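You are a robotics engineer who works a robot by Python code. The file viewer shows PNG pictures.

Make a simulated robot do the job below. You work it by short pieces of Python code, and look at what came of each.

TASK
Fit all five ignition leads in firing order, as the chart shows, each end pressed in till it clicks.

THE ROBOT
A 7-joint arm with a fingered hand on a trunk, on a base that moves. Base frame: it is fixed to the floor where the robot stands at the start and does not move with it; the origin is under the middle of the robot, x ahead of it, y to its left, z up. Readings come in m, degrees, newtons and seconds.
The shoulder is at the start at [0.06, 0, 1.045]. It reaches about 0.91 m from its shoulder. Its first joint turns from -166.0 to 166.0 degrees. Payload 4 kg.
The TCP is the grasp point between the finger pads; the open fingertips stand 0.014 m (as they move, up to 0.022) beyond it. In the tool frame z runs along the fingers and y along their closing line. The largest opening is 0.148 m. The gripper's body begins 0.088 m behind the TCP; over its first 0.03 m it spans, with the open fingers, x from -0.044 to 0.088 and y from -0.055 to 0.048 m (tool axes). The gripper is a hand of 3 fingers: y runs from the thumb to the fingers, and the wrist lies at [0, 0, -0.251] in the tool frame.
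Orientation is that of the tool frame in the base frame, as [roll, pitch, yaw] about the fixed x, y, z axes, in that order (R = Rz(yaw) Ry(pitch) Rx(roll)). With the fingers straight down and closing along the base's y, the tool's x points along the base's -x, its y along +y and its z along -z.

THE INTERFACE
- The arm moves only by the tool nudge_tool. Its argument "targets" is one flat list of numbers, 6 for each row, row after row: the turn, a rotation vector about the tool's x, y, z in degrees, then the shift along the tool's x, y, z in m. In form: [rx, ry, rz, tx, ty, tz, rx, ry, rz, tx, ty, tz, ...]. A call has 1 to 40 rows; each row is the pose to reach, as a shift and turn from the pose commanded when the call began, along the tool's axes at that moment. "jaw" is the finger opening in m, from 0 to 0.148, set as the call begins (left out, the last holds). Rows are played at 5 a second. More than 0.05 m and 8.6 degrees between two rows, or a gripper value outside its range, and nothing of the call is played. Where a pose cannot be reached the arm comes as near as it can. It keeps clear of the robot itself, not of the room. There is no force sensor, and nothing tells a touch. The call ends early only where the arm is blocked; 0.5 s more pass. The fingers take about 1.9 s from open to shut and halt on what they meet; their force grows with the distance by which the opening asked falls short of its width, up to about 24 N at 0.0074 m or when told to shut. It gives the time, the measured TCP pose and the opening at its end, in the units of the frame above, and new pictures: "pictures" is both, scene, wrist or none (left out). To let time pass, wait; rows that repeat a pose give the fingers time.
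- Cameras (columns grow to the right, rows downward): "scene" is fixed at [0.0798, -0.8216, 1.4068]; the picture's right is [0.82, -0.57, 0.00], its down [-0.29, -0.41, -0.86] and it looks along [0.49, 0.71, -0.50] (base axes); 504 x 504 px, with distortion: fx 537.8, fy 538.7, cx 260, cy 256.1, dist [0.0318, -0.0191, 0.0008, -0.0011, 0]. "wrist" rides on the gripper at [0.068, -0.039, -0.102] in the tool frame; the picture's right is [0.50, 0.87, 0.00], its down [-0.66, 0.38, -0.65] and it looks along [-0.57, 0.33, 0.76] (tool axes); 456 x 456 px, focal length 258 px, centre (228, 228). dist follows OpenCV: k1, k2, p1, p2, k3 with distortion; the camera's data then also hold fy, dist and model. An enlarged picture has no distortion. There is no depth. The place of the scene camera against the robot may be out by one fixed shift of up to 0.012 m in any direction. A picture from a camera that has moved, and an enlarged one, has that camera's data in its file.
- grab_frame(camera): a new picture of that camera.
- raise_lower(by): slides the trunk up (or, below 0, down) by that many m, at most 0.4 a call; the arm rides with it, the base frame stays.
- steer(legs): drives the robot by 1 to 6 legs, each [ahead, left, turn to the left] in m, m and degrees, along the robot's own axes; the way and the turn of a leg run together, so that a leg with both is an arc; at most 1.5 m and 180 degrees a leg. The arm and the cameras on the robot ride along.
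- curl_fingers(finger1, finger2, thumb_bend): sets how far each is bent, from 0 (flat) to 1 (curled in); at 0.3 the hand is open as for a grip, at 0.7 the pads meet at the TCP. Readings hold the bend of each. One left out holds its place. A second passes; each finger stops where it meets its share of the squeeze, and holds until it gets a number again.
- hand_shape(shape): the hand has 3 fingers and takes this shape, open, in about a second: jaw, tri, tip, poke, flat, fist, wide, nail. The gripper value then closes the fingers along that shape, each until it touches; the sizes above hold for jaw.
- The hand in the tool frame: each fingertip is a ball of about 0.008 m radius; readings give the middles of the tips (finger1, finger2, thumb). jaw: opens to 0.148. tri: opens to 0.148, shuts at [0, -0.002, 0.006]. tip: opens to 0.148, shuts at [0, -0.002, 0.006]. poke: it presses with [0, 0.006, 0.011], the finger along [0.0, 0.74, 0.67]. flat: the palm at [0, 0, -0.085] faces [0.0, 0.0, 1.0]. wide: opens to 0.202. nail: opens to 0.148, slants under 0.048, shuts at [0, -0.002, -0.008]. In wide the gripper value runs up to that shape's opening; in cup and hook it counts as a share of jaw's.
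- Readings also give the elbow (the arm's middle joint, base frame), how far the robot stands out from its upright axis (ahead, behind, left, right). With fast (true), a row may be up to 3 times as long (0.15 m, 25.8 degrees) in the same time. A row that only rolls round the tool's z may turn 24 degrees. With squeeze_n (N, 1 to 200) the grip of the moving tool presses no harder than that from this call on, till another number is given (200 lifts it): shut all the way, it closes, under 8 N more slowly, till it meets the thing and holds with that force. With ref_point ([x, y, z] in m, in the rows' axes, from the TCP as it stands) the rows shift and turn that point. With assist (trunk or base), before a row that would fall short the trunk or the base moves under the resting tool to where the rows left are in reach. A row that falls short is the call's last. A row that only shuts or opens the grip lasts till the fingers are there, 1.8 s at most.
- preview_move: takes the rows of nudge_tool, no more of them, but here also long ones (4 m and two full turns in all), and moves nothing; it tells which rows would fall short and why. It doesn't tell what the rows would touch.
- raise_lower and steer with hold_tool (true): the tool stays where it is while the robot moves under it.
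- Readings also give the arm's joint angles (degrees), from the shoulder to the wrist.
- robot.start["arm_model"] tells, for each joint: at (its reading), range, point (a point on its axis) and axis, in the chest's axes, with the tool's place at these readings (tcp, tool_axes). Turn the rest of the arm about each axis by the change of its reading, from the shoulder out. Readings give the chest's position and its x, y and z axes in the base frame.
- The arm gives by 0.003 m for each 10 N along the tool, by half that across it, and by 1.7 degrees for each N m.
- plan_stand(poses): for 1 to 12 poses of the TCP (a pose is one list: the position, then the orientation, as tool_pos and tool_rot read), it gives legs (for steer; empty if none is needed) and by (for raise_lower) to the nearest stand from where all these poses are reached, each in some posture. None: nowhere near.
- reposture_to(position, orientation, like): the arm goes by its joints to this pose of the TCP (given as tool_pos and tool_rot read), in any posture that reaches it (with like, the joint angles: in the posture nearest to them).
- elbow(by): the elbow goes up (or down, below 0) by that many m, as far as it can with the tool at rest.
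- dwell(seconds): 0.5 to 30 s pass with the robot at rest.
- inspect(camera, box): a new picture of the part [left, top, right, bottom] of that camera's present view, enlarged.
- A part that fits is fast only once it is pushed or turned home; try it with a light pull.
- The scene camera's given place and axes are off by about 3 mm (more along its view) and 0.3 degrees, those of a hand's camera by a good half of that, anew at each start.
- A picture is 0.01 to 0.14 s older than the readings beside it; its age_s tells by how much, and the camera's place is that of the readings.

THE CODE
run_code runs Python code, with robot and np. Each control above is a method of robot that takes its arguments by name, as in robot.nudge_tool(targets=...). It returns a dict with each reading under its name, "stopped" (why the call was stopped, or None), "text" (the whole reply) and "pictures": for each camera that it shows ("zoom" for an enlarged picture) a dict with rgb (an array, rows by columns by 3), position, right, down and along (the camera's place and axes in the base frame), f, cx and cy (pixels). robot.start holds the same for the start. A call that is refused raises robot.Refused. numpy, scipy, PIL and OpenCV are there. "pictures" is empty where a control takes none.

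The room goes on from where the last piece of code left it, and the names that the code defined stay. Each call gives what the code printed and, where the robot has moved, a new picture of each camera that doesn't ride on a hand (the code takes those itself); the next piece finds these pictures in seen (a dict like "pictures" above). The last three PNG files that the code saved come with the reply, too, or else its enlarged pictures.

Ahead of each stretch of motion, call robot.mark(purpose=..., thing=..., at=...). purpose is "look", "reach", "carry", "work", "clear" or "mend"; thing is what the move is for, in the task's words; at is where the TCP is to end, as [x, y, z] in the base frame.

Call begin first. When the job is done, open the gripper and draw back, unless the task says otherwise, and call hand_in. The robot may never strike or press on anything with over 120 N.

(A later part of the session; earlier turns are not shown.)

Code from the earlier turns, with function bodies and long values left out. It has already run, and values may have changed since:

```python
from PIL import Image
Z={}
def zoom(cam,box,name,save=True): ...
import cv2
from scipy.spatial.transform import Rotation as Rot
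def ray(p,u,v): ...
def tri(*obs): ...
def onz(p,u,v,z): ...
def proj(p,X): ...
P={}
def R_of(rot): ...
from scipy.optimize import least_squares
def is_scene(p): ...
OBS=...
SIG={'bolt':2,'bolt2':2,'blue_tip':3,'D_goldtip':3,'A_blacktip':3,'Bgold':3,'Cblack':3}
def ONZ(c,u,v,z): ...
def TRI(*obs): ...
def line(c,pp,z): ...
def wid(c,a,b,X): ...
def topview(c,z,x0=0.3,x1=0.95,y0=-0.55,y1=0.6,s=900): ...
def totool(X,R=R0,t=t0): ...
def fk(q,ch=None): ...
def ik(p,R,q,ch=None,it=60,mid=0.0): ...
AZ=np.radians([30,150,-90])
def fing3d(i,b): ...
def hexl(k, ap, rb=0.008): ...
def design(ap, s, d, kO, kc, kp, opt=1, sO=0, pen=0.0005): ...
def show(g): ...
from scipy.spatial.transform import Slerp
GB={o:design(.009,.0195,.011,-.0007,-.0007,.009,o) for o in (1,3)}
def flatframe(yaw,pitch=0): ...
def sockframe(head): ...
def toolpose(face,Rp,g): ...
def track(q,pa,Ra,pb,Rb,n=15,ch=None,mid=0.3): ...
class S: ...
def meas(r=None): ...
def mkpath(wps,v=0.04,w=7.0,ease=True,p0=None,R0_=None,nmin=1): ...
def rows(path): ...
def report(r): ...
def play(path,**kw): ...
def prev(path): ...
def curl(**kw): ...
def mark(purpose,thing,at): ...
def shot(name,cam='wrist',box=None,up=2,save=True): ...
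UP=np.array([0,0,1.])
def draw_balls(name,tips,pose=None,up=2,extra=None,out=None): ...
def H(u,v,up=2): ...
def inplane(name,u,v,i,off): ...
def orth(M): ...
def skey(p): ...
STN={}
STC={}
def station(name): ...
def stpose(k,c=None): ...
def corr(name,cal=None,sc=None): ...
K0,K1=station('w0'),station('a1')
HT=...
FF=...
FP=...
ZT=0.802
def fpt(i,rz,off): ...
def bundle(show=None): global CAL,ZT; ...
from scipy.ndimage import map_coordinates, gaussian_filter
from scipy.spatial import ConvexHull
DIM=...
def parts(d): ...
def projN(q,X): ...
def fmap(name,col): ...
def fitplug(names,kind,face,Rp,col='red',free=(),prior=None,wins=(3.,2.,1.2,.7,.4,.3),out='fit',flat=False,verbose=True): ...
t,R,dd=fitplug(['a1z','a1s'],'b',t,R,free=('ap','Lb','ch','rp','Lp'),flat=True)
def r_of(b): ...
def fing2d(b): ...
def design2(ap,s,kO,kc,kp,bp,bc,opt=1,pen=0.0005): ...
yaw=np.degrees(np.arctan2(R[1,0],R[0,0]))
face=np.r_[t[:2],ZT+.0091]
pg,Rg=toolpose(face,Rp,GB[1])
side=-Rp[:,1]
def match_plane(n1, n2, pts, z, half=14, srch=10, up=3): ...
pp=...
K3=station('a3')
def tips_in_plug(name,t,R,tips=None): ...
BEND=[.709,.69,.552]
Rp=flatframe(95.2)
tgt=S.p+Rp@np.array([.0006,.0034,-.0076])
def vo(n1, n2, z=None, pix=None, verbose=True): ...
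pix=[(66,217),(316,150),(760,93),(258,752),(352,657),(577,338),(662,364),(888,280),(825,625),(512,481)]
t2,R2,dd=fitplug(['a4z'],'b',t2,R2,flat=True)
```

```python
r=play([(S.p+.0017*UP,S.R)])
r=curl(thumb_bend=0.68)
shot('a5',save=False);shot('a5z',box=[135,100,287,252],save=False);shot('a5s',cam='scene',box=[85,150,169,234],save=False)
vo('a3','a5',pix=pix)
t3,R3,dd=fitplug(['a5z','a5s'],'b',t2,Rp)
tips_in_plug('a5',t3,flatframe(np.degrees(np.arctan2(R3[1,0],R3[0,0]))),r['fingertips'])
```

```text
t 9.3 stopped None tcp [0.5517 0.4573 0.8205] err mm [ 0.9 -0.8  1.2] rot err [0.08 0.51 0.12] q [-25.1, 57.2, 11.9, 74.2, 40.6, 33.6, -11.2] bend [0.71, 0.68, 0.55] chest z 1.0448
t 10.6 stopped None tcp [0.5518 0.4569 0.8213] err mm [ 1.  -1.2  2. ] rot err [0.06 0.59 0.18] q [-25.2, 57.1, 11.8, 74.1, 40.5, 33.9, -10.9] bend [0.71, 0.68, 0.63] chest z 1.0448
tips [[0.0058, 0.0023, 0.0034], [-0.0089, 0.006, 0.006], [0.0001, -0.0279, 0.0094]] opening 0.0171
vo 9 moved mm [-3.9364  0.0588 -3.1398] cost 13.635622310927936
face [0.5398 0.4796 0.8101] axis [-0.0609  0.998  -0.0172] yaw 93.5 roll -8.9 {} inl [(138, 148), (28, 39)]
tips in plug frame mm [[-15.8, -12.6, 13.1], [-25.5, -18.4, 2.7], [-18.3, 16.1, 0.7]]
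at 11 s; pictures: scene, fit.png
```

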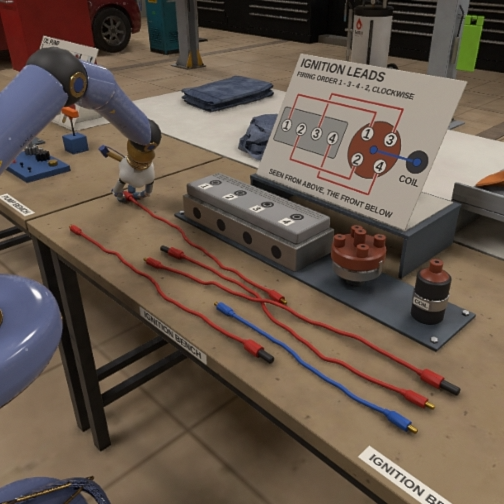

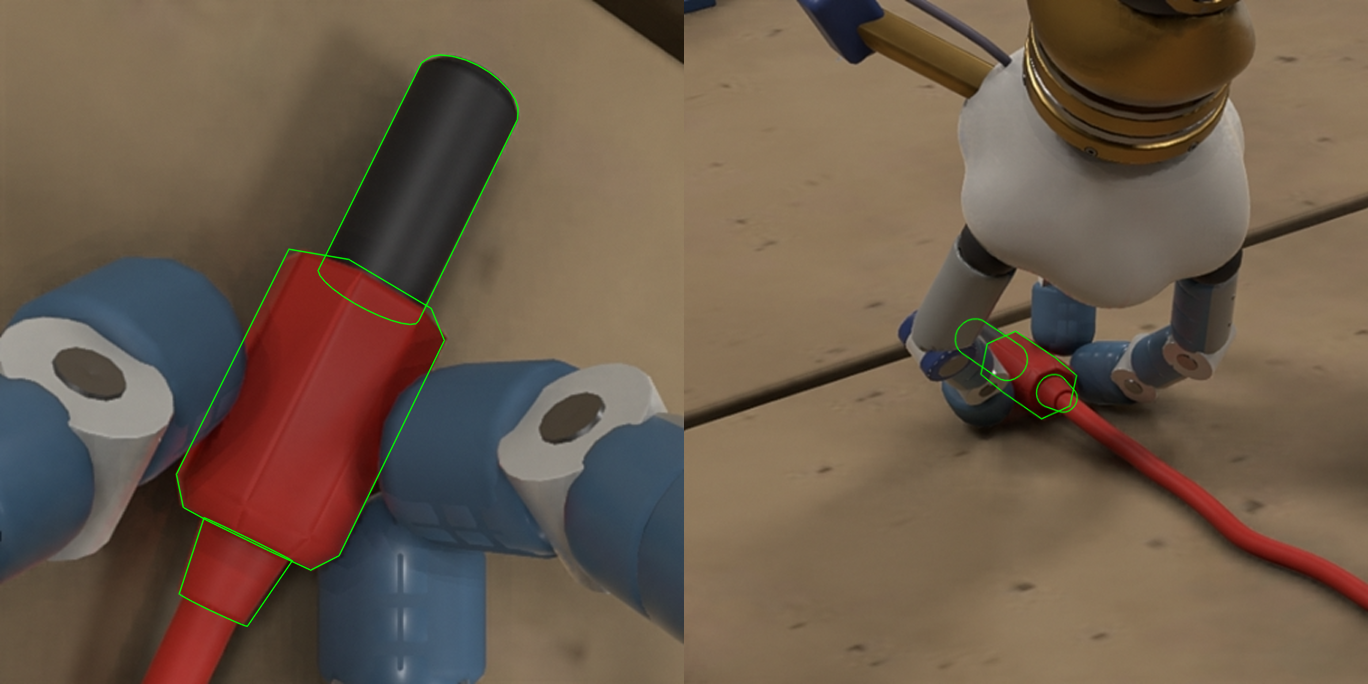

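```python
def inhand(name,t,R):
    p,Rt=stpose(station(name));return Rt.T@(t-p),Rt.T@R
def toworld(name,h):
    p,Rt=stpose(station(name));return p+Rt@h[0],Rt@h[1]
h=inhand('a5',t3,R3)
mark('carry','spark-plug end of lead 1 to cylinder 1',P['e1']+.02*UP)
r=play(mkpath([(S.p+np.array([0,-.008,.05]),S.R)],v=0.018))
print(r['fingertips'],r['opening'])
shot('a6',save=True);shot('a6z',box=[135,100,287,252],save=False)
def sbox(X,half=42):
    u=proj(corr('s0'),X);u=np.clip(np.round(u),half,504-half);return [u[0]-half,u[1]-half,u[0]+half,u[1]+half]
shot('a6s',cam='scene',box=sbox(S.p),save=False)
t4,R4,dd=fitplug(['a6z','a6s'],'b',*toworld('a6z',h))
h2=inhand('a6z',t4,R4);print(h[0],h2[0],h[1][:,0],h2[1][:,0])
```

```text
t 12.0 stopped None tcp [0.5521 0.4492 0.8683] err mm [ 1.3 -0.9 -1. ] rot err [-0.04  0.15  0.08] q [-26.0, 51.2, 9.1, 75.6, 40.7, 37.7, -8.6] bend [0.71, 0.68, 0.66] chest z 1.0445
[[0.0052, 0.0049, 0.0042], [-0.0087, 0.0059, 0.0069], [-0.0003, -0.0266, 0.0119]] 0.0171
face [0.5427 0.4714 0.8595] axis [-0.0445  0.9907  0.1283] yaw 92.6 roll 0.1 {} inl [(111, 123), (37, 43)]
[ 0.012  -0.0111  0.0224] [ 0.0136 -0.009   0.0205] [0.777  0.0558 0.627 ] [0.8581 0.0912 0.5053]
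at 12 s; pictures: scene, a6.png, fit.png
```

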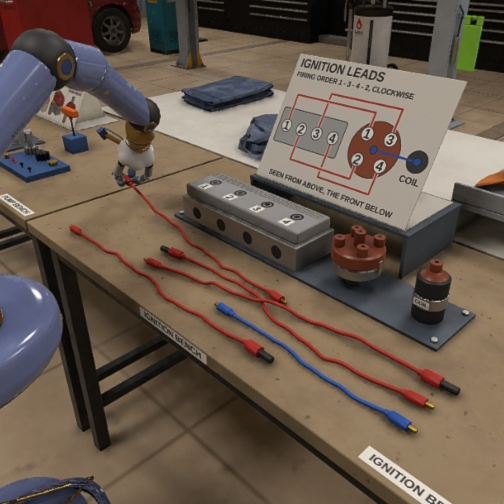

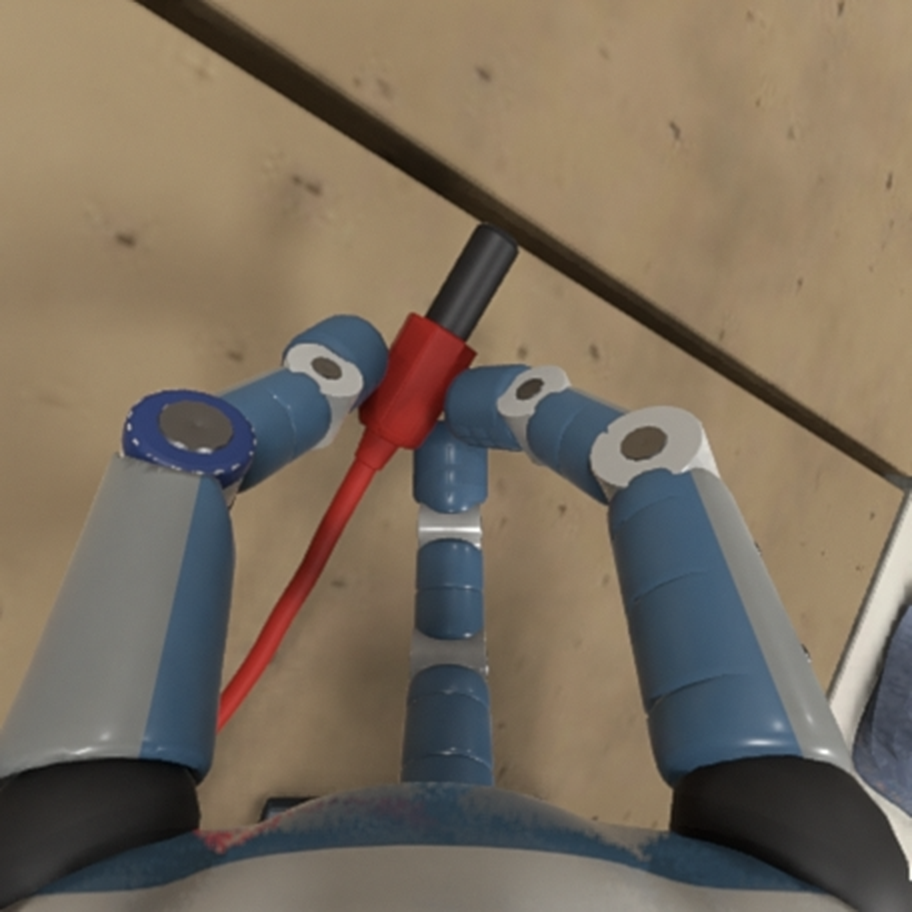

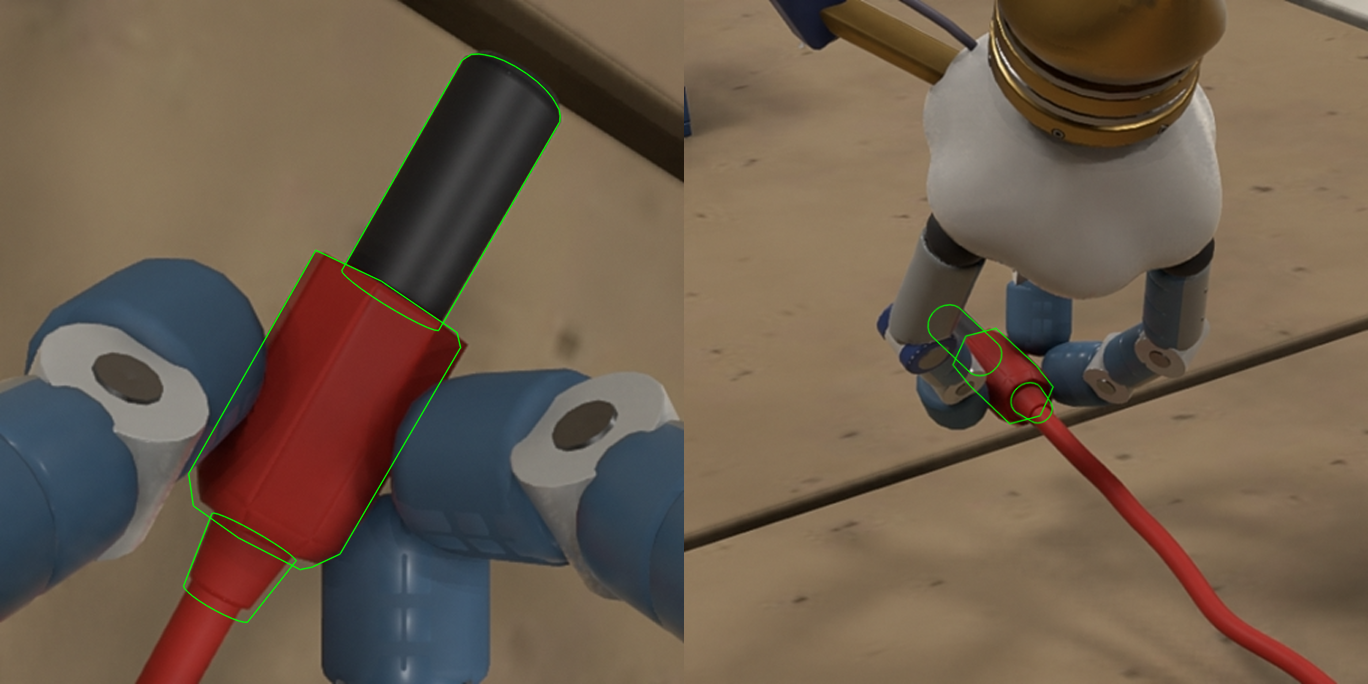

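```python
for k in DIM: DIM[k].update(r1=.0056,r2=.0043,Lr=.009,cr=.78)
def parts(d):
    a6=np.arange(6)*np.pi/3;a=np.arange(24)*np.pi/12;Rc=d['ap']/np.cos(np.pi/6)
    ring=lambda x,r,a:np.c_[np.full(len(a),x),r*np.cos(a),r*np.sin(a)]
    body=np.r_[ring(0,Rc,a6),ring(-d['Lb']+d['ch'],Rc,a6),ring(-d['Lb'],Rc*d['cr'],a6)]
    c=d['cp'];pin=np.r_[ring(0,d['rp'],a),ring(d['Lp']-c,d['rp'],a),ring(d['Lp']-c*.4,d['rp']-c*.3,a),ring(d['Lp'],d['rp']-c,a)]
    rel=np.r_[ring(-d['Lb'],d['r1'],a),ring(-d['Lb']-d['Lr'],d['r2'],a)]
    return [body,pin,rel]
def fitplug(names,kind,face,Rp,col='red',free=(),prior=None,wins=(3.,2.,1.2,.8,.5,.4,.3),out='fit',flat=False,verbose=True,psig=(.004,10)):
    d=dict(DIM[kind]);cams=[corr(n) for n in names];maps=[fmap(n,col) for n in names];sc=[is_scene(Z[n]) for n in names]
    x=np.r_[np.zeros(8),[d[k] for k in free]];ctr=np.array([-.012,0,0])
    def geo(x):
        dd=dict(d);dd.update(zip(free,x[8:]));R=Rp@Rot.from_rotvec(x[3:6]).as_matrix();t=face+Rp@(x[:3]+ctr)-R@ctr
        return t,R,dd,[v@R.T+t for v in parts(dd)]
    def pj(ci,v,x):
        q=cams[ci]
        return projN(q,v+(q['right']*x[6]+q['down']*x[7] if sc[ci] and not all(sc) else 0))
    for win in wins:
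        t,R,dd,V=geo(x);M=[]
        for ci,(q,(fm,im)) in enumerate(zip(cams,maps)):
            uv=[pj(ci,v,x) for v in V];hl=[ConvexHull(u) for u in uv];ppm=q['f']/((t-q['position'])@q['along'])/1000
            w=max(win*ppm,2.);o=np.arange(-w-2,w+2.01,.5);oo=o[4:-4]
            for pi in (0,1,2):
                h=hl[pi].vertices;acc=0;C=[]
                for a,b in zip(h,np.roll(h,-1)):
                    e=uv[pi][b]-uv[pi][a];L=np.linalg.norm(e);step=max(3,ppm*.8)
                    if L<1e-6: continue
                    if pi==2 and (a<24)==(b<24): continue
                    n=np.array([e[1],-e[0]])/L;ss=np.arange(acc,L,step);acc=(acc-L)%step
                    for s in ss/L: C.append((a,b,s,*n,*(uv[pi][a]+e*s)))
                if not C: continue
                C=np.array(C);pt=C[:,5:7];ok=np.ones(len(C),bool)
                for j in range(3):
                    if j!=pi: ok&=(pt@hl[j].equations[:,:2].T+hl[j].equations[:,2]).max(1)>max(1.5,.4*ppm)
                xy=pt[:,None]+o[None,:,None]*C[:,None,3:5];ok&=(xy.min((1,2))>=0)&(xy.max((1,2))<=fm.shape[0]-1)
                C=C[ok];xy=xy[ok]
                if not len(C): continue
                co=[xy[...,1],xy[...,0]];f3=np.stack([map_coordinates(im[...,c],co,order=1) for c in range(3)],-1);G=np.linalg.norm(f3[:,2:-6]-f3[:,6:-2],axis=2)
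                if pi!=1:
                    f=map_coordinates(fm,co,order=1);G=np.where(f[:,:-8]-f[:,8:]>(.09 if col=='red' else .04),G,0)
                for c,g in zip(C,G):
                    if g.max()<(10 if pi==1 else 6): continue
                    j=(g*np.exp(-.5*(oo/w)**2)).argmax()
                    if j==0 or j==len(g)-1: continue
                    sl=slice(max(j-2,0),j+3);off=(oo[sl]*g[sl]**3).sum()/(g[sl]**3).sum()
                    M.append((ci,pi,c[0],c[1],c[2],c[3],c[4],*(c[5:7]+off*c[3:5]),ppm))
        M=np.array(M);I=M[:,:4].astype(int);ms=[(ci,pi,(I[:,0]==ci)&(I[:,1]==pi)) for ci in range(len(cams)) for pi in range(3)]
        def res(x):
            t,R,dd,V=geo(x);r=np.zeros(len(M))
            for ci,pi,m in ms:
                u=pj(ci,V[pi],x);pt=u[I[m,2]]*(1-M[m,4:5])+u[I[m,3]]*M[m,4:5]
                r[m]=((pt-M[m,7:9])*M[m,5:7]).sum(1)/np.maximum(.8,M[m,9]*win*.25)
            pr=[x[:3]/psig[0],x[3:6]/np.radians([20,psig[1],psig[1]]),x[6:8]/.0004]
            if flat: pr+=[[((t+R@[-.014,0,0])[2]-ZT-dd['ap'])/.00003,R[2,0]/np.radians(.3),R[2,1]/np.radians(.5)]]
            if prior: pr+=[prior(t,R)]
            return r,np.concatenate(pr)
        def res2(x):
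            r,pr=res(x);return np.r_[np.sign(r)*np.sqrt(np.log1p(r*r)),pr]
        x=least_squares(res2,x,x_scale=np.r_[[.001]*3,[.03]*3,.001,.001,[.001 if k!='cr' else .1 for k in free]],max_nfev=12).x
    t,R,dd,V=geo(x);r,pr=res(x);dd['score']=np.exp(-.5*r*r).sum()-.25*(pr**2).sum();dd['off']=x[6:8]
    if out:
        ims=[]
        for ci,(n,q) in enumerate(zip(names,cams)):
            up=608/Z[n]['rgb'].shape[0];im=cv2.resize(Z[n]['rgb'],(608,608),interpolation=cv2.INTER_CUBIC).copy()
            for v in V:
                u=pj(ci,v,x);u=(u[ConvexHull(u).vertices]+.5)*up-.5;cv2.polylines(im,[np.round(u*16).astype(np.int32)],True,(0,255,0),1,cv2.LINE_AA,4)
            ims.append(im)
        Image.fromarray(np.hstack(ims)).save(out+'.png')
    if verbose: print('face',t,'axis',R[:,0],'yaw %.1f'%np.degrees(np.arctan2(R[1,0],R[0,0])),{k:round(float(dd[k]),5) for k in free},'inl',[(int((abs(r[I[:,0]==c])<1.2).sum()),int((I[:,0]==c).sum())) for c in range(len(cams))],'score %.1f'%dd['score'],'scene off',np.round(x[6:8]*1000,1))
    return t,R,dd
def multifit(names,kind,t,R,rolls=(-20,0,20),pitches=(-7,0,7),**kw):
    best=None;ctr=np.array([-.018,0,0]);L=[]
    for ro in rolls:
        for pi in pitches:
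            R1=R@Rot.from_euler('YX',[pi,ro],degrees=True).as_matrix()
            try: o=fitplug(names,kind,t+R@ctr-R1@ctr,R1,**{**kw,'out':None,'verbose':False})
            except Exception as e: continue
            L.append(o)
    L.sort(key=lambda o:-o[2]['score'])
    print('alts',[(round(o[2]['score']),np.round(Rot.from_matrix(R.T@o[1]).as_rotvec(degrees=True),1).tolist()) for o in L[:5]])
    return fitplug(names,kind,L[0][0],L[0][1],**{'wins':(.8,.5,.3,.3),**kw})
_,_,dd=fitplug(['a1z','a3z','a1s'],'b',t2,Rp,free=('ap','Lb','ch','rp','Lp','cp','r1','r2','cr'),flat=True,out='fit0')
DIM['b'].update({k:float(dd[k]) for k in ('ap','Lb','ch','rp','Lp','cp','r1','r2','cr')})
t4,R4,dd=multifit(['a6z','a6s'],'b',t4,R4)
h2=inhand('a6z',t4,R4);print(h2[0],h2[1][:,0])
```

```text
face [0.5381 0.4792 0.8089] axis [-0.0853  0.9964 -0.001 ] yaw 94.9 {'ap': 0.00927, 'Lb': 0.03154, 'ch': 0.00285, 'rp': 0.00647, 'Lp': 0.02822, 'cp': 0.00188, 'r1': 0.00555, 'r2': 0.00424, 'cr': 0.81211} inl [(161, 200), (139, 170), (49, 73)] score 336.5 scene off [-0.1 -0.6]
alts [(180, [-34.7, -4.7, -0.2]), (179, [25.2, -4.2, 2.2]), (179, [-34.7, -4.8, -0.2]), (179, [-34.7, -4.8, -0.2]), (179, [25.3, -4.2, 2.2])]
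face [0.5431 0.4723 0.8579] axis [-0.065   0.9765  0.2054] yaw 93.8 {} inl [(154, 169), (34, 50)] score 180.2 scene off [-0.5 -1.2]
[ 0.0133 -0.0087  0.0223] [0.8968 0.0806 0.435 ]
at 12 s; pictures: fit0.png, fit.png
```

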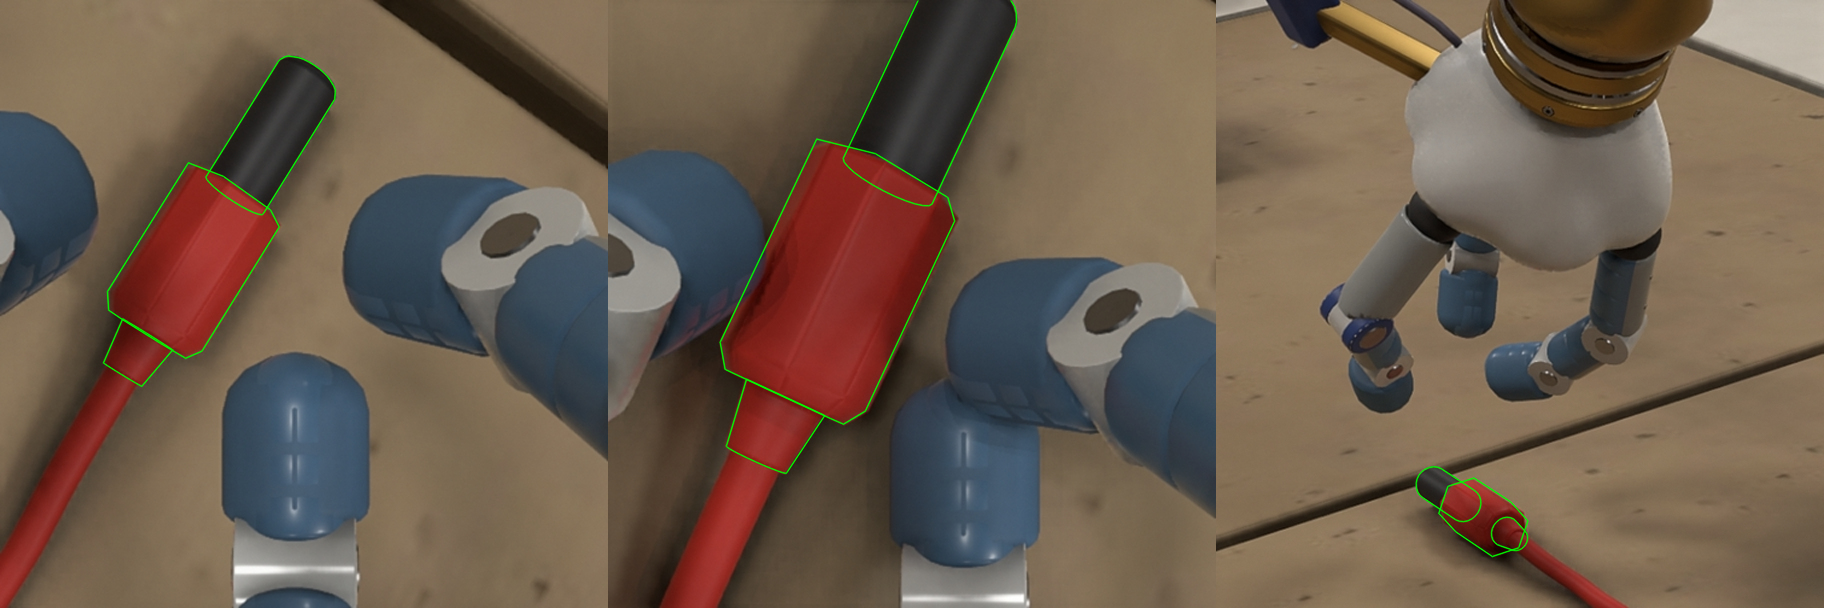

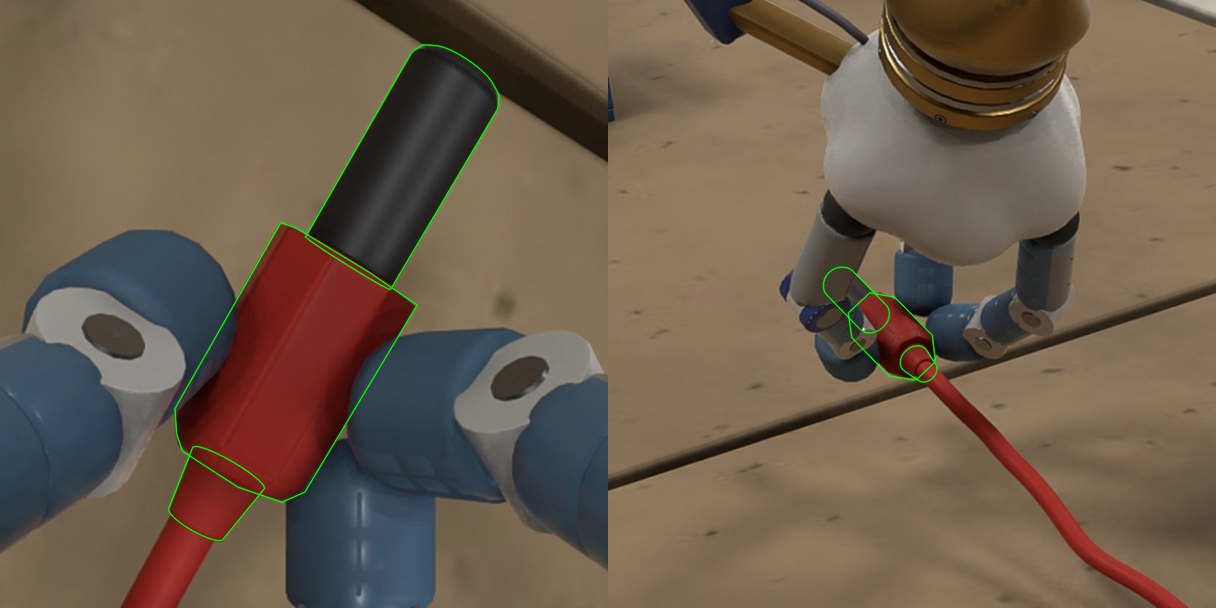

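```python
def upright(h,facepos,head):
    a=h[1][:,0];k=-(np.array([0,0,1.])-a[2]*a);k/=np.linalg.norm(k)
    Rh=np.c_[a,np.cross(k,a),k];Rt=sockframe(head)@Rh.T
    return facepos-Rt@h[0],Rt
def slerp(Ra,Rb,s): return Slerp([0,1],Rot.from_matrix([Ra,Rb]))(s).as_matrix()
hD=h2
p1,R1=upright(hD,P['e1']+UP*(.028+.016),5)
path=mkpath([(np.array([.585,.36,.95]),slerp(S.R,R1,.45)),(p1+np.array([-.015,.02,.012]),slerp(S.R,R1,.9)),(p1,R1)],v=.03,w=7)
prev(path)
r=play(path)
print(r['fingertips'])
shot('b1');shot('b1z',box=[150,60,330,240],save=False);shot('b1s',cam='scene',box=sbox(P['e1']+.03*UP),save=False)
t5,R5,dd=multifit(['b1z','b1s'],'b',*toworld('b1z',hD),rolls=(0,),pitches=(-10,0,10))
hD=inhand('b1z',t5,R5);print(hD[0],hD[1][:,0])
```

```text
20 rows: every row is in reach
fingertips at the last pose, as now bent (base frame): [[0.666, 0.243, 0.954], [0.675, 0.246, 0.965], [0.679, 0.213, 0.958]]
t 16.3 stopped None tcp [0.6656 0.2403 0.9606] err mm [ 2.   1.5 -0.1] rot err [ 0.1  -0.03  0.  ] q [-78.3, 58.5, -68.1, 109.7, -24.2, -21.2, -17.6] bend [0.71, 0.68, 0.68] chest z 1.0445
[[0.0062, 0.0034, 0.005], [-0.0087, 0.0059, 0.0069], [0.0005, -0.0213, 0.0115]]
alts [(34, [-15.2, -5.9, -2.6]), (31, [-21.9, -9.0, -5.4]), (26, [6.5, 12.6, 0.6])]
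face [0.6811 0.2298 0.9419] axis [-0.1349 -0.0341 -0.9903] yaw -165.8 {} inl [(27, 33), (12, 16)] score 35.5 scene off [-0.  -0.2]
[ 0.0121 -0.0104  0.0221] [0.9499 0.0615 0.3063]
at 16 s; pictures: scene, b1.png, fit.png
```

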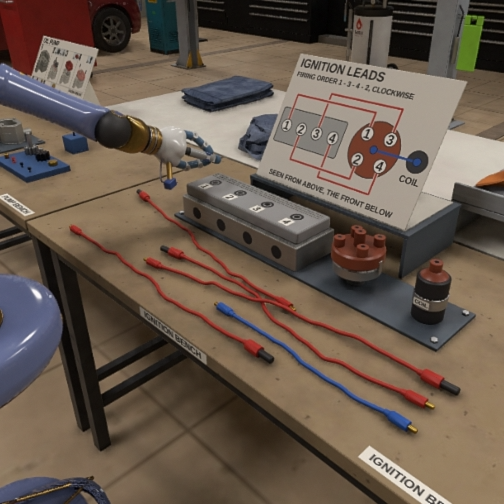

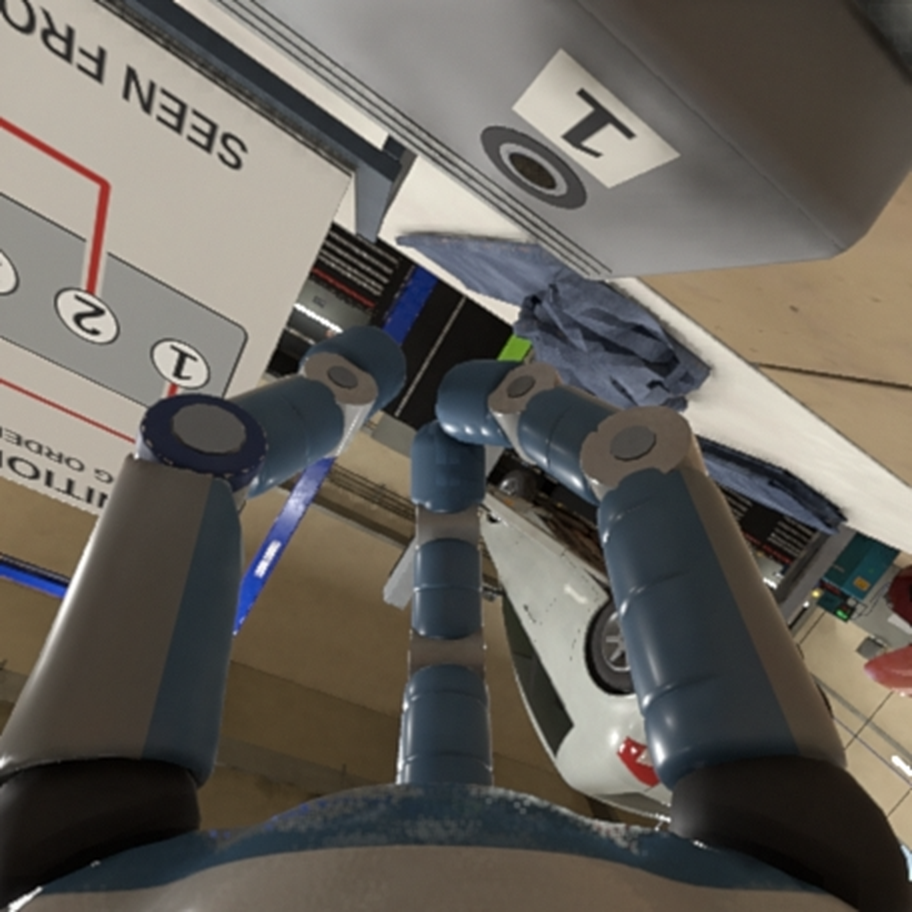

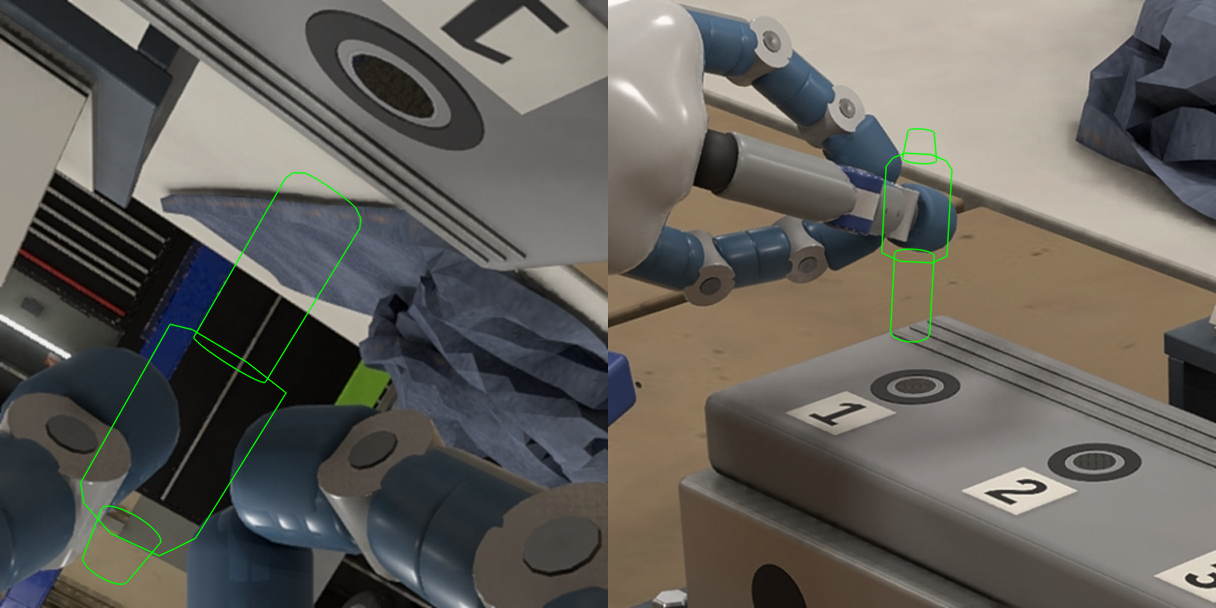

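```python
shot('c0',cam='scene',save=False)
shot('c0a',cam='scene',box=[105,160,189,244],up=1)
shot('c0b',cam='scene',box=[215,250,325,360],up=1)
shot('b1t',box=[170,150,246,226])
shot('b1e',box=[228,45,304,121],save=False)
print(S.last['text'])
```

```text
t: 16.3
tool_pos: [0.6656, 0.2403, 0.9606]
tool_rot: [-169.7, 63.8, -163.5]
opening: 0.0101
shape: fingers
bend: [0.71, 0.68, 0.68]
fingertips: [[0.0062, 0.0034, 0.005], [-0.0087, 0.0059, 0.0069], [0.0005, -0.0213, 0.0115]]
joint angles: [-78.3, 58.5, -68.1, 109.7, -24.2, -21.2, -17.6]
elbow: [0.1513, 0.2792, 1.2097]
joints allow a turn about the tool's z of: [360.0, -230.0]
trunk travel left (down, up): [-0.48, 0.11]
robot x, y, heading: [0.0009, 0.0009, 0.0]
stands out: [0.691, 0.285, 0.359, 0.261]
chest position: [0.0, 0.0007, 1.0445]
chest axes: [[1.0, 0.0, -0.0001], [0.0, 1.0, -0.0003], [0.0001, 0.0003, 1.0]]
at 16 s; pictures: c0a.png, c0b.png, b1t.png
```

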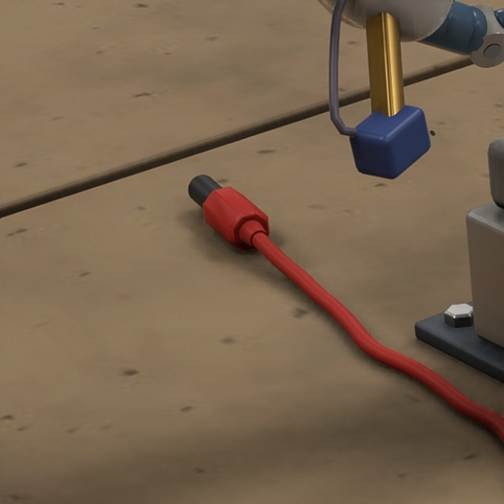

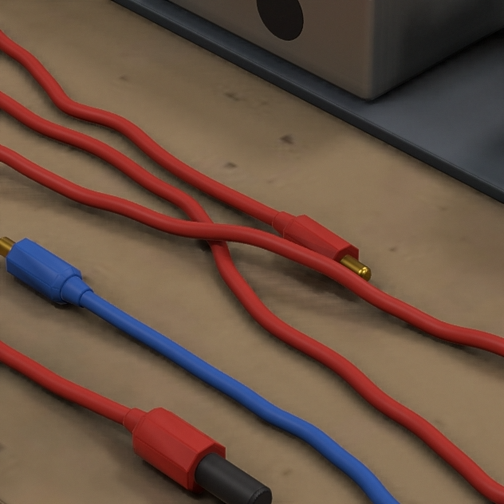

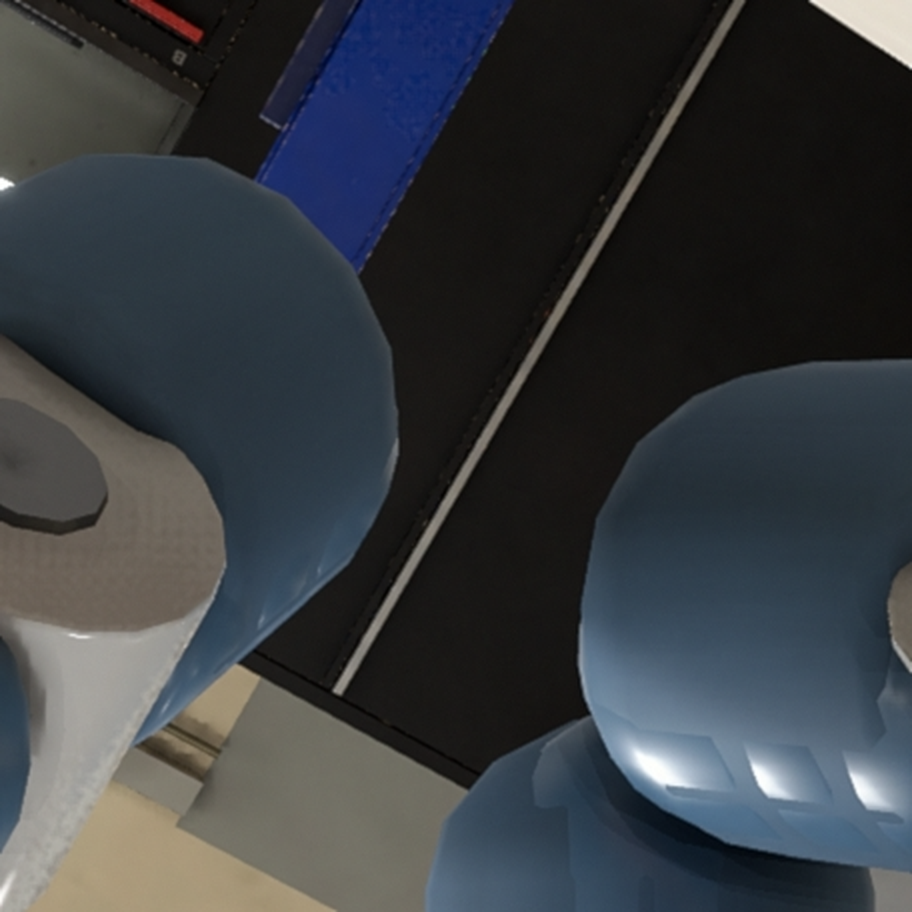

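```python
OBS['e1']=[('s_e',70.5,149),('w_eng',361,302)]
Image.fromarray(Z['b1e']['rgb']).resize((912,912),Image.LANCZOS).save('b1e.png')
fD=ONZ('c0a',212,203,ZT+.0092);print(fD,ONZ('c0a',200,186,ZT+.0092),ONZ('c0a',260,240,ZT+.0092))
mark('mend','spark-plug end of lead 1',fD)
r=curl(finger1=0.605,finger2=0.605,thumb_bend=0.72)
shot('c1z',box=[150,140,302,292]);shot('c1',save=False);shot('c1s',cam='scene',box=sbox(S.p))
```

```text
[0.5763 0.4615 0.8088] [0.5797 0.4825 0.8088] [0.577  0.4119 0.8088]
t 17.3 stopped None tcp [0.6655 0.2401 0.9602] err mm [ 1.9  1.3 -0.5] rot err [ 0.13 -0.12 -0.1 ] q [-78.3, 58.6, -68.2, 109.7, -24.0, -21.1, -17.5] bend [0.61, 0.6, 0.71] chest z 1.0445
tips [[0.0223, 0.0129, 0.0058], [-0.0235, 0.0131, 0.0057], [-0.0007, -0.0031, 0.0037]] opening 0.0126
at 17 s; pictures: scene, b1e.png, c1z.png, c1s.png
```

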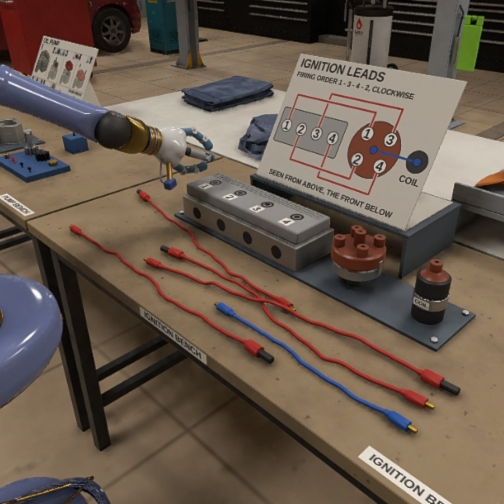

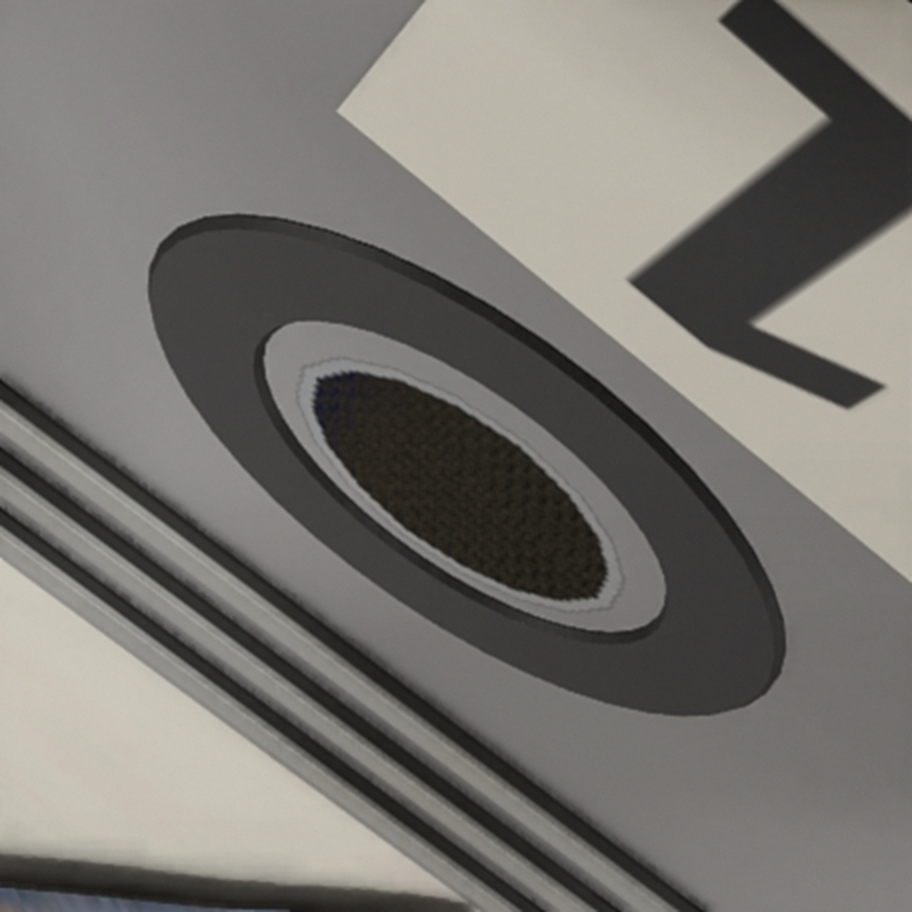

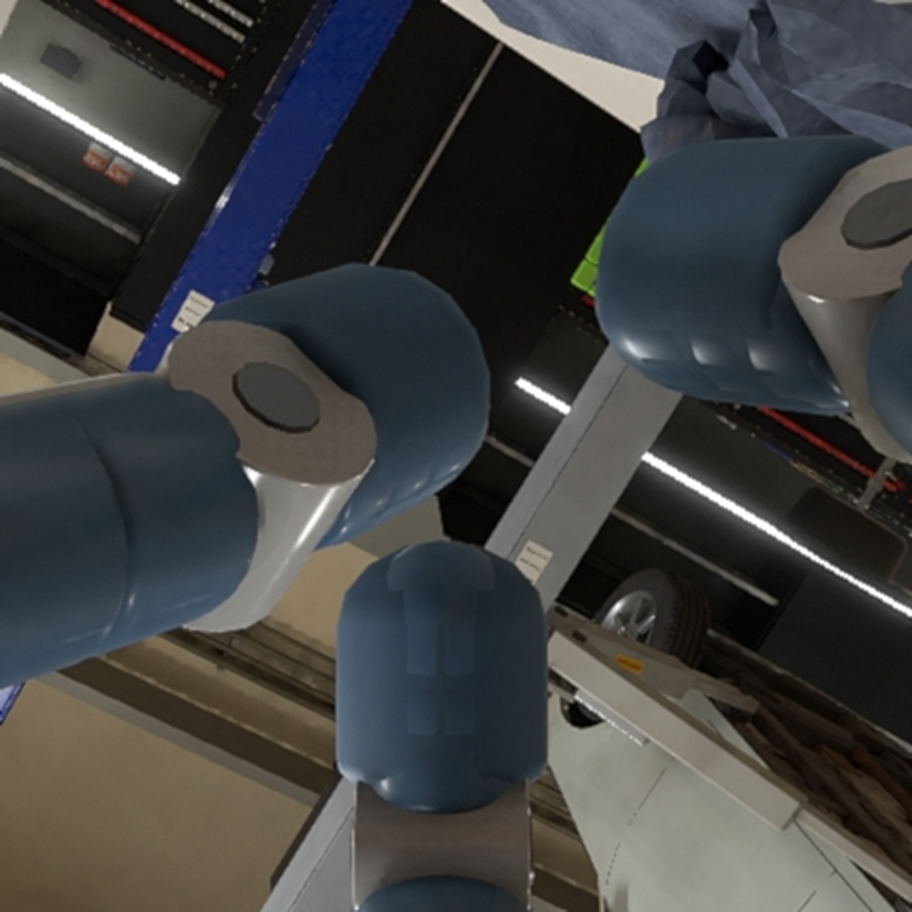

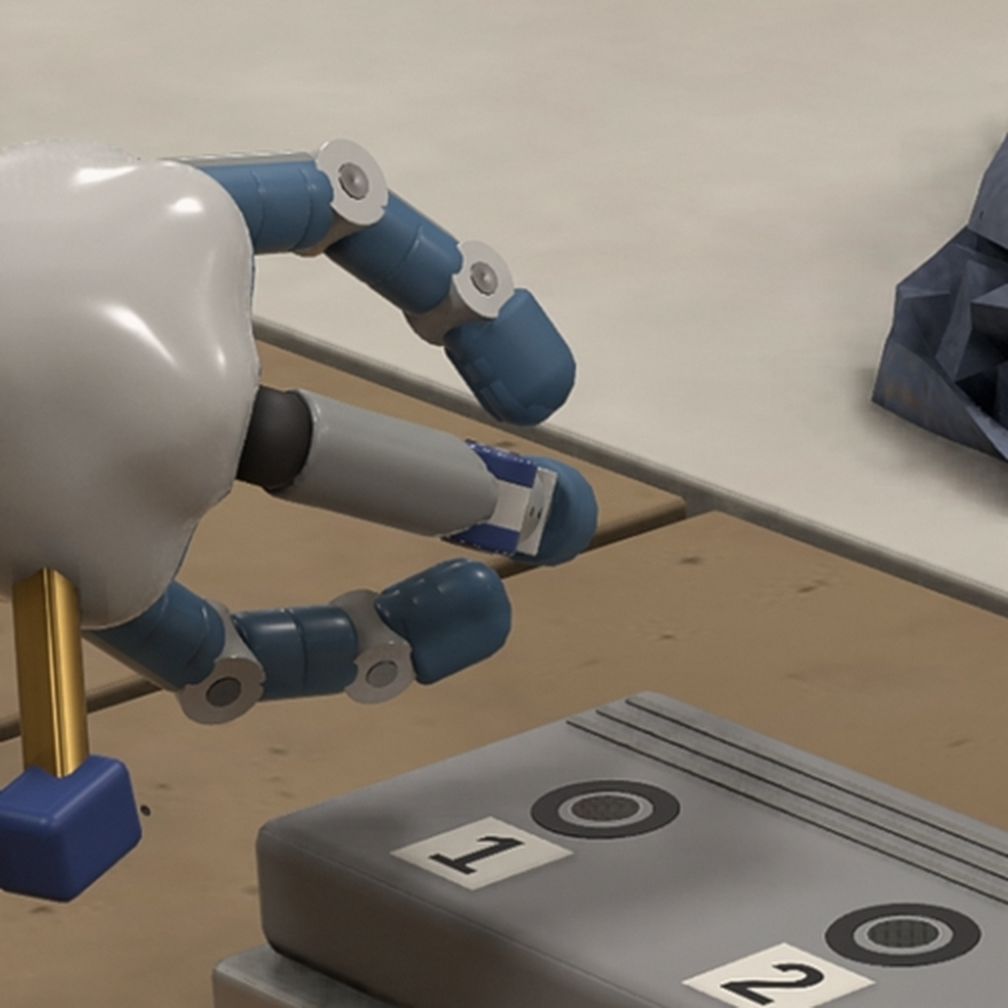

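```python
def circ_fit(name,X0,rad,sign,win=.8,out=None,q=None):
    # centre of a level circle (dark inside: sign=+1) in a picture -> pixel of the centre
    q=q or corr(name);g=gaussian_filter(Z[name]['rgb'].astype(float).mean(2),.8);a=np.linspace(0,2*np.pi,90,endpoint=False);x=np.r_[X0[:2],rad];z=X0[2]
    for w in (win*2.5,win*1.5,win,win*.6):
        ring=lambda x,r=0:np.c_[x[0]+(x[2]+r)*np.cos(a),x[1]+(x[2]+r)*np.sin(a),np.full(len(a),z)]
        u=projN(q,ring(x));tn=np.roll(u,-1,0)-np.roll(u,1,0);n=np.c_[tn[:,1],-tn[:,0]];n/=np.linalg.norm(n,axis=1)[:,None];n*=np.sign(((u-u.mean(0))*n).sum(1))[:,None]
        ppm=q['f']/np.linalg.norm(X0-q['position'])/1000;W=max(2,w*ppm);o=np.arange(-W-1,W+1.01,.5);xy=u[:,None]+o[None,:,None]*n[:,None]
        f=map_coordinates(g,[xy[...,1],xy[...,0]],order=1);G=sign*(f[:,4:]-f[:,:-4]);j=(G*np.exp(-.5*(o[2:-2]/W)**2)).argmax(1);gm=G[np.arange(len(a)),j]
        ok=(gm>max(5,.35*np.percentile(gm,75)))&(j>0)&(j<G.shape[1]-1);e=u+o[2:-2][j][:,None]*n
        s=least_squares(lambda x:np.r_[((projN(q,ring(x))-e)*n).sum(1)[ok]/.6,(x[2]-rad)/.0001],x,x_scale=.001,loss='cauchy');x=s.x
    if out:
        up=608/Z[name]['rgb'].shape[0];im=cv2.resize(Z[name]['rgb'],(608,608),interpolation=cv2.INTER_CUBIC).copy();u=(projN(q,ring(x))+.5)*up-.5
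        cv2.polylines(im,[np.round(u*16).astype(np.int32)],True,(0,255,0),1,cv2.LINE_AA,4);Image.fromarray(im).save(out+'.png')
    X=np.r_[x[:2],z];return proj(q,X),X,x[2],int((abs(s.fun)<1.5).sum())
c=circ_fit('b1e',ONZ('b1e',*H(461,482),P['e1'][2]),.0066,1,out='cf');print(c)
OBS['e1'].append(('b1e',*c[0]))
for n,pic,uv in (('e1','c1s',(605,808)),('e2','c1s',(902,933))):
    c=circ_fit(pic,ONZ(pic,*H(*uv),P[n][2]),.015,1);print(c);OBS[n].append((pic,*c[0]))
KC=station('c1z')
FF+=[('D60',0,-1,'hD',KC,'c1z',*H(885,213)),('D72',2,1,'hD',KC,'c1z',*H(277,397)),('D60',1,1,'hD',KC,'c1s',*H(483,278)),('P60',1,1,'hP',KC,'c1s',*H(353,180)),('D60',0,-1,'hD',KC,'c1s',*H(381,673)),('P60',0,-1,'hP',KC,'c1s',*H(223,691))]
FP.update(D60=[.038,-.013],P60=[.054,-.043],D72=[.022,-.009])
OBS['lab']=[('c1',*proj(corr('c1'),ONZ('b1e',*H(338,110),P['e1'][2]))),('b1e',*H(338,110)),('c1s',*H(472,889))];SIG['lab']=2
bundle(show=['e1','e2','e3','e4','d1','dc','lab']);print({k:np.round(v,4) for k,v in FP.items()})
SIL=[(0,'c1z',[(780,139),(700,141),(655,157),(620,195),(600,240),(596,290),(606,335),(630,365),(680,392),(760,407)]),
(2,'c1z',[(215,307),(290,280),(360,265),(410,272),(450,295),(480,335),(490,385),(486,440),(460,475),(400,510)]),
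(1,'c1z',[(337,740),(337,630),(348,595),(385,560),(440,541),(490,553),(530,585),(547,625),(548,740)]),
(1,'c1s',[(540,305),(555,325),(575,360),(575,390),(555,415),(525,426),(497,417),(470,390),(455,365)]),
(0,'c1s',[(400,587),(420,575),(460,559),(490,567),(508,595),(510,625),(498,650),(460,668),(440,678)])]
def padverts(i,c,al,Rr,rho,L=.012):
    # c: (r,z) of the centre of the rounded end, al: link angle
    er=np.array([np.cos(AZ[i]),np.sin(AZ[i]),0]);et=np.array([-er[1],er[0],0]);ax=np.sin(al)*er+np.cos(al)*UP;do=np.cos(al)*er-np.sin(al)*UP
    a=np.arange(32)*np.pi/16;V=[]
    for s,r in [(-L,Rr)]+[(rho*np.sin(b),Rr-rho+rho*np.cos(b)) for b in np.linspace(0,np.pi/2,9)]:
        V.append(c[0]*er+c[1]*UP+s*ax+max(r,1e-5)*(np.cos(a)[:,None]*et+np.sin(a)[:,None]*do))
    return np.concatenate(V)
p_,R_=stpose(KC)
def res(x):
    r=[]
    for i,c,pts_ in SIL:
        u=projN(corr(c),padverts(i,x[3*i:3*i+2],x[3*i+2],x[9],x[10])@R_.T+p_);eq=ConvexHull(u).equations
        r+=list((np.array([H(*p) for p in pts_])@eq[:,:2].T+eq[:,2]).max(1))
    r+=[(x[1]-x[4])/.0003,(x[2]-x[5])/.02,(x[3]-x[0]-.001)/.0005]
    for i,D in ((0,FP['D60']),(2,FP['D72'])): r.append((np.arctan2(x[3*i]-D[0],x[3*i+1]-D[1])-x[3*i+2])/.05)
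    return np.array(r)
s=least_squares(res,[.029,.004,-.5,.03,.004,-.5,.007,.003,-.9,.0104,.008],x_scale=[.001,.001,.1]*3+[.001]*2,loss='soft_l1');print(s.x,np.degrees(s.x[2:9:3]),s.cost)
```

```text
(array([229.3339, 244.6372]), array([0.6815, 0.2307, 0.8957]), np.float64(0.007093239008477598), 82)
(array([302.2427, 404.3241]), array([0.6792, 0.2301, 0.8957]), np.float64(0.015081200319723273), 91)
(array([451.0296, 466.9661]), array([0.6943, 0.1432, 0.8957]), np.float64(0.015043680076206696), 91)
e1 [0.679  0.2298 0.896 ] [0.7 0.6 0.6] [[0.2, 0.1], [-0.1, -0.0], [-0.0, 0.0], [-0.2, 0.1]]
e2 [0.6942 0.1426 0.896 ] [0.9 0.9 0.6] [[-0.1, -0.1], [0.1, -0.0], [0.1, 0.1]]
e3 [0.7093 0.0562 0.896 ] [1.1 1.  0.7] [[-0.0, 0.0]]
e4 [ 0.7246 -0.0309  0.896 ] [1.2 0.7 0.7] [[-0.1, 0.0], [-0.1, 0.1]]
d1 [ 0.7739 -0.1589  0.9101] [1.6 0.7 0.9] [[-0.1, -0.2], [-0.2, -0.1]]
dc [ 0.7523 -0.1903  0.9222] [1.6 0.7 0.9] [[-0.0, 0.0], [-0.0, 0.0]]
lab [0.6365 0.2071 0.9072] [0.9 0.5 0.6] [[0.6, -1.1], [0.0, -0.1], [0.4, -23.7]]
cal [ 0.0009 -0.0088 -0.0074] [-0.0516 -0.2029  0.1909] [ 0.002  -0.0015 -0.0007] [0.0772 0.1582 0.1279] sd [0.0002 0.0004 0.0006] ZT 0.7997472468801339 0.0008098246337483922 cost 57.86812945262756
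{'D3': array([ 0.0793, -0.0151]), 'P3': array([ 0.067 , -0.0474]), 'D55': array([ 0.0444, -0.0136]), 'P55': array([ 0.0609, -0.044 ]), 'D71': array([ 0.0237, -0.008 ]), 'P71': array([ 0.0402, -0.0384]), 'D68': array([ 0.0269, -0.0081]), 'P68': array([ 0.0426, -0.0389]), 'D67': array([ 0.0309, -0.0066]), 'P67': array([ 0.0446, -0.0384]), 'hD': array([0.0082]), 'hP': array([0.009]), 'hT': array([0.0098]), 'D60': array([ 0.0405, -0.0079]), 'P60': array([ 0.0531, -0.0397]), 'D72': array([ 0.0176, -0.0134])}
[ 0.0262  0.008  -0.8002  0.0285  0.0081 -0.8032  0.0067  0.0051 -0.6721  0.0104  0.0089] [-45.8486 -46.0207 -38.511 ] 31.72455024811066
at 17 s; pictures: cf.png
```

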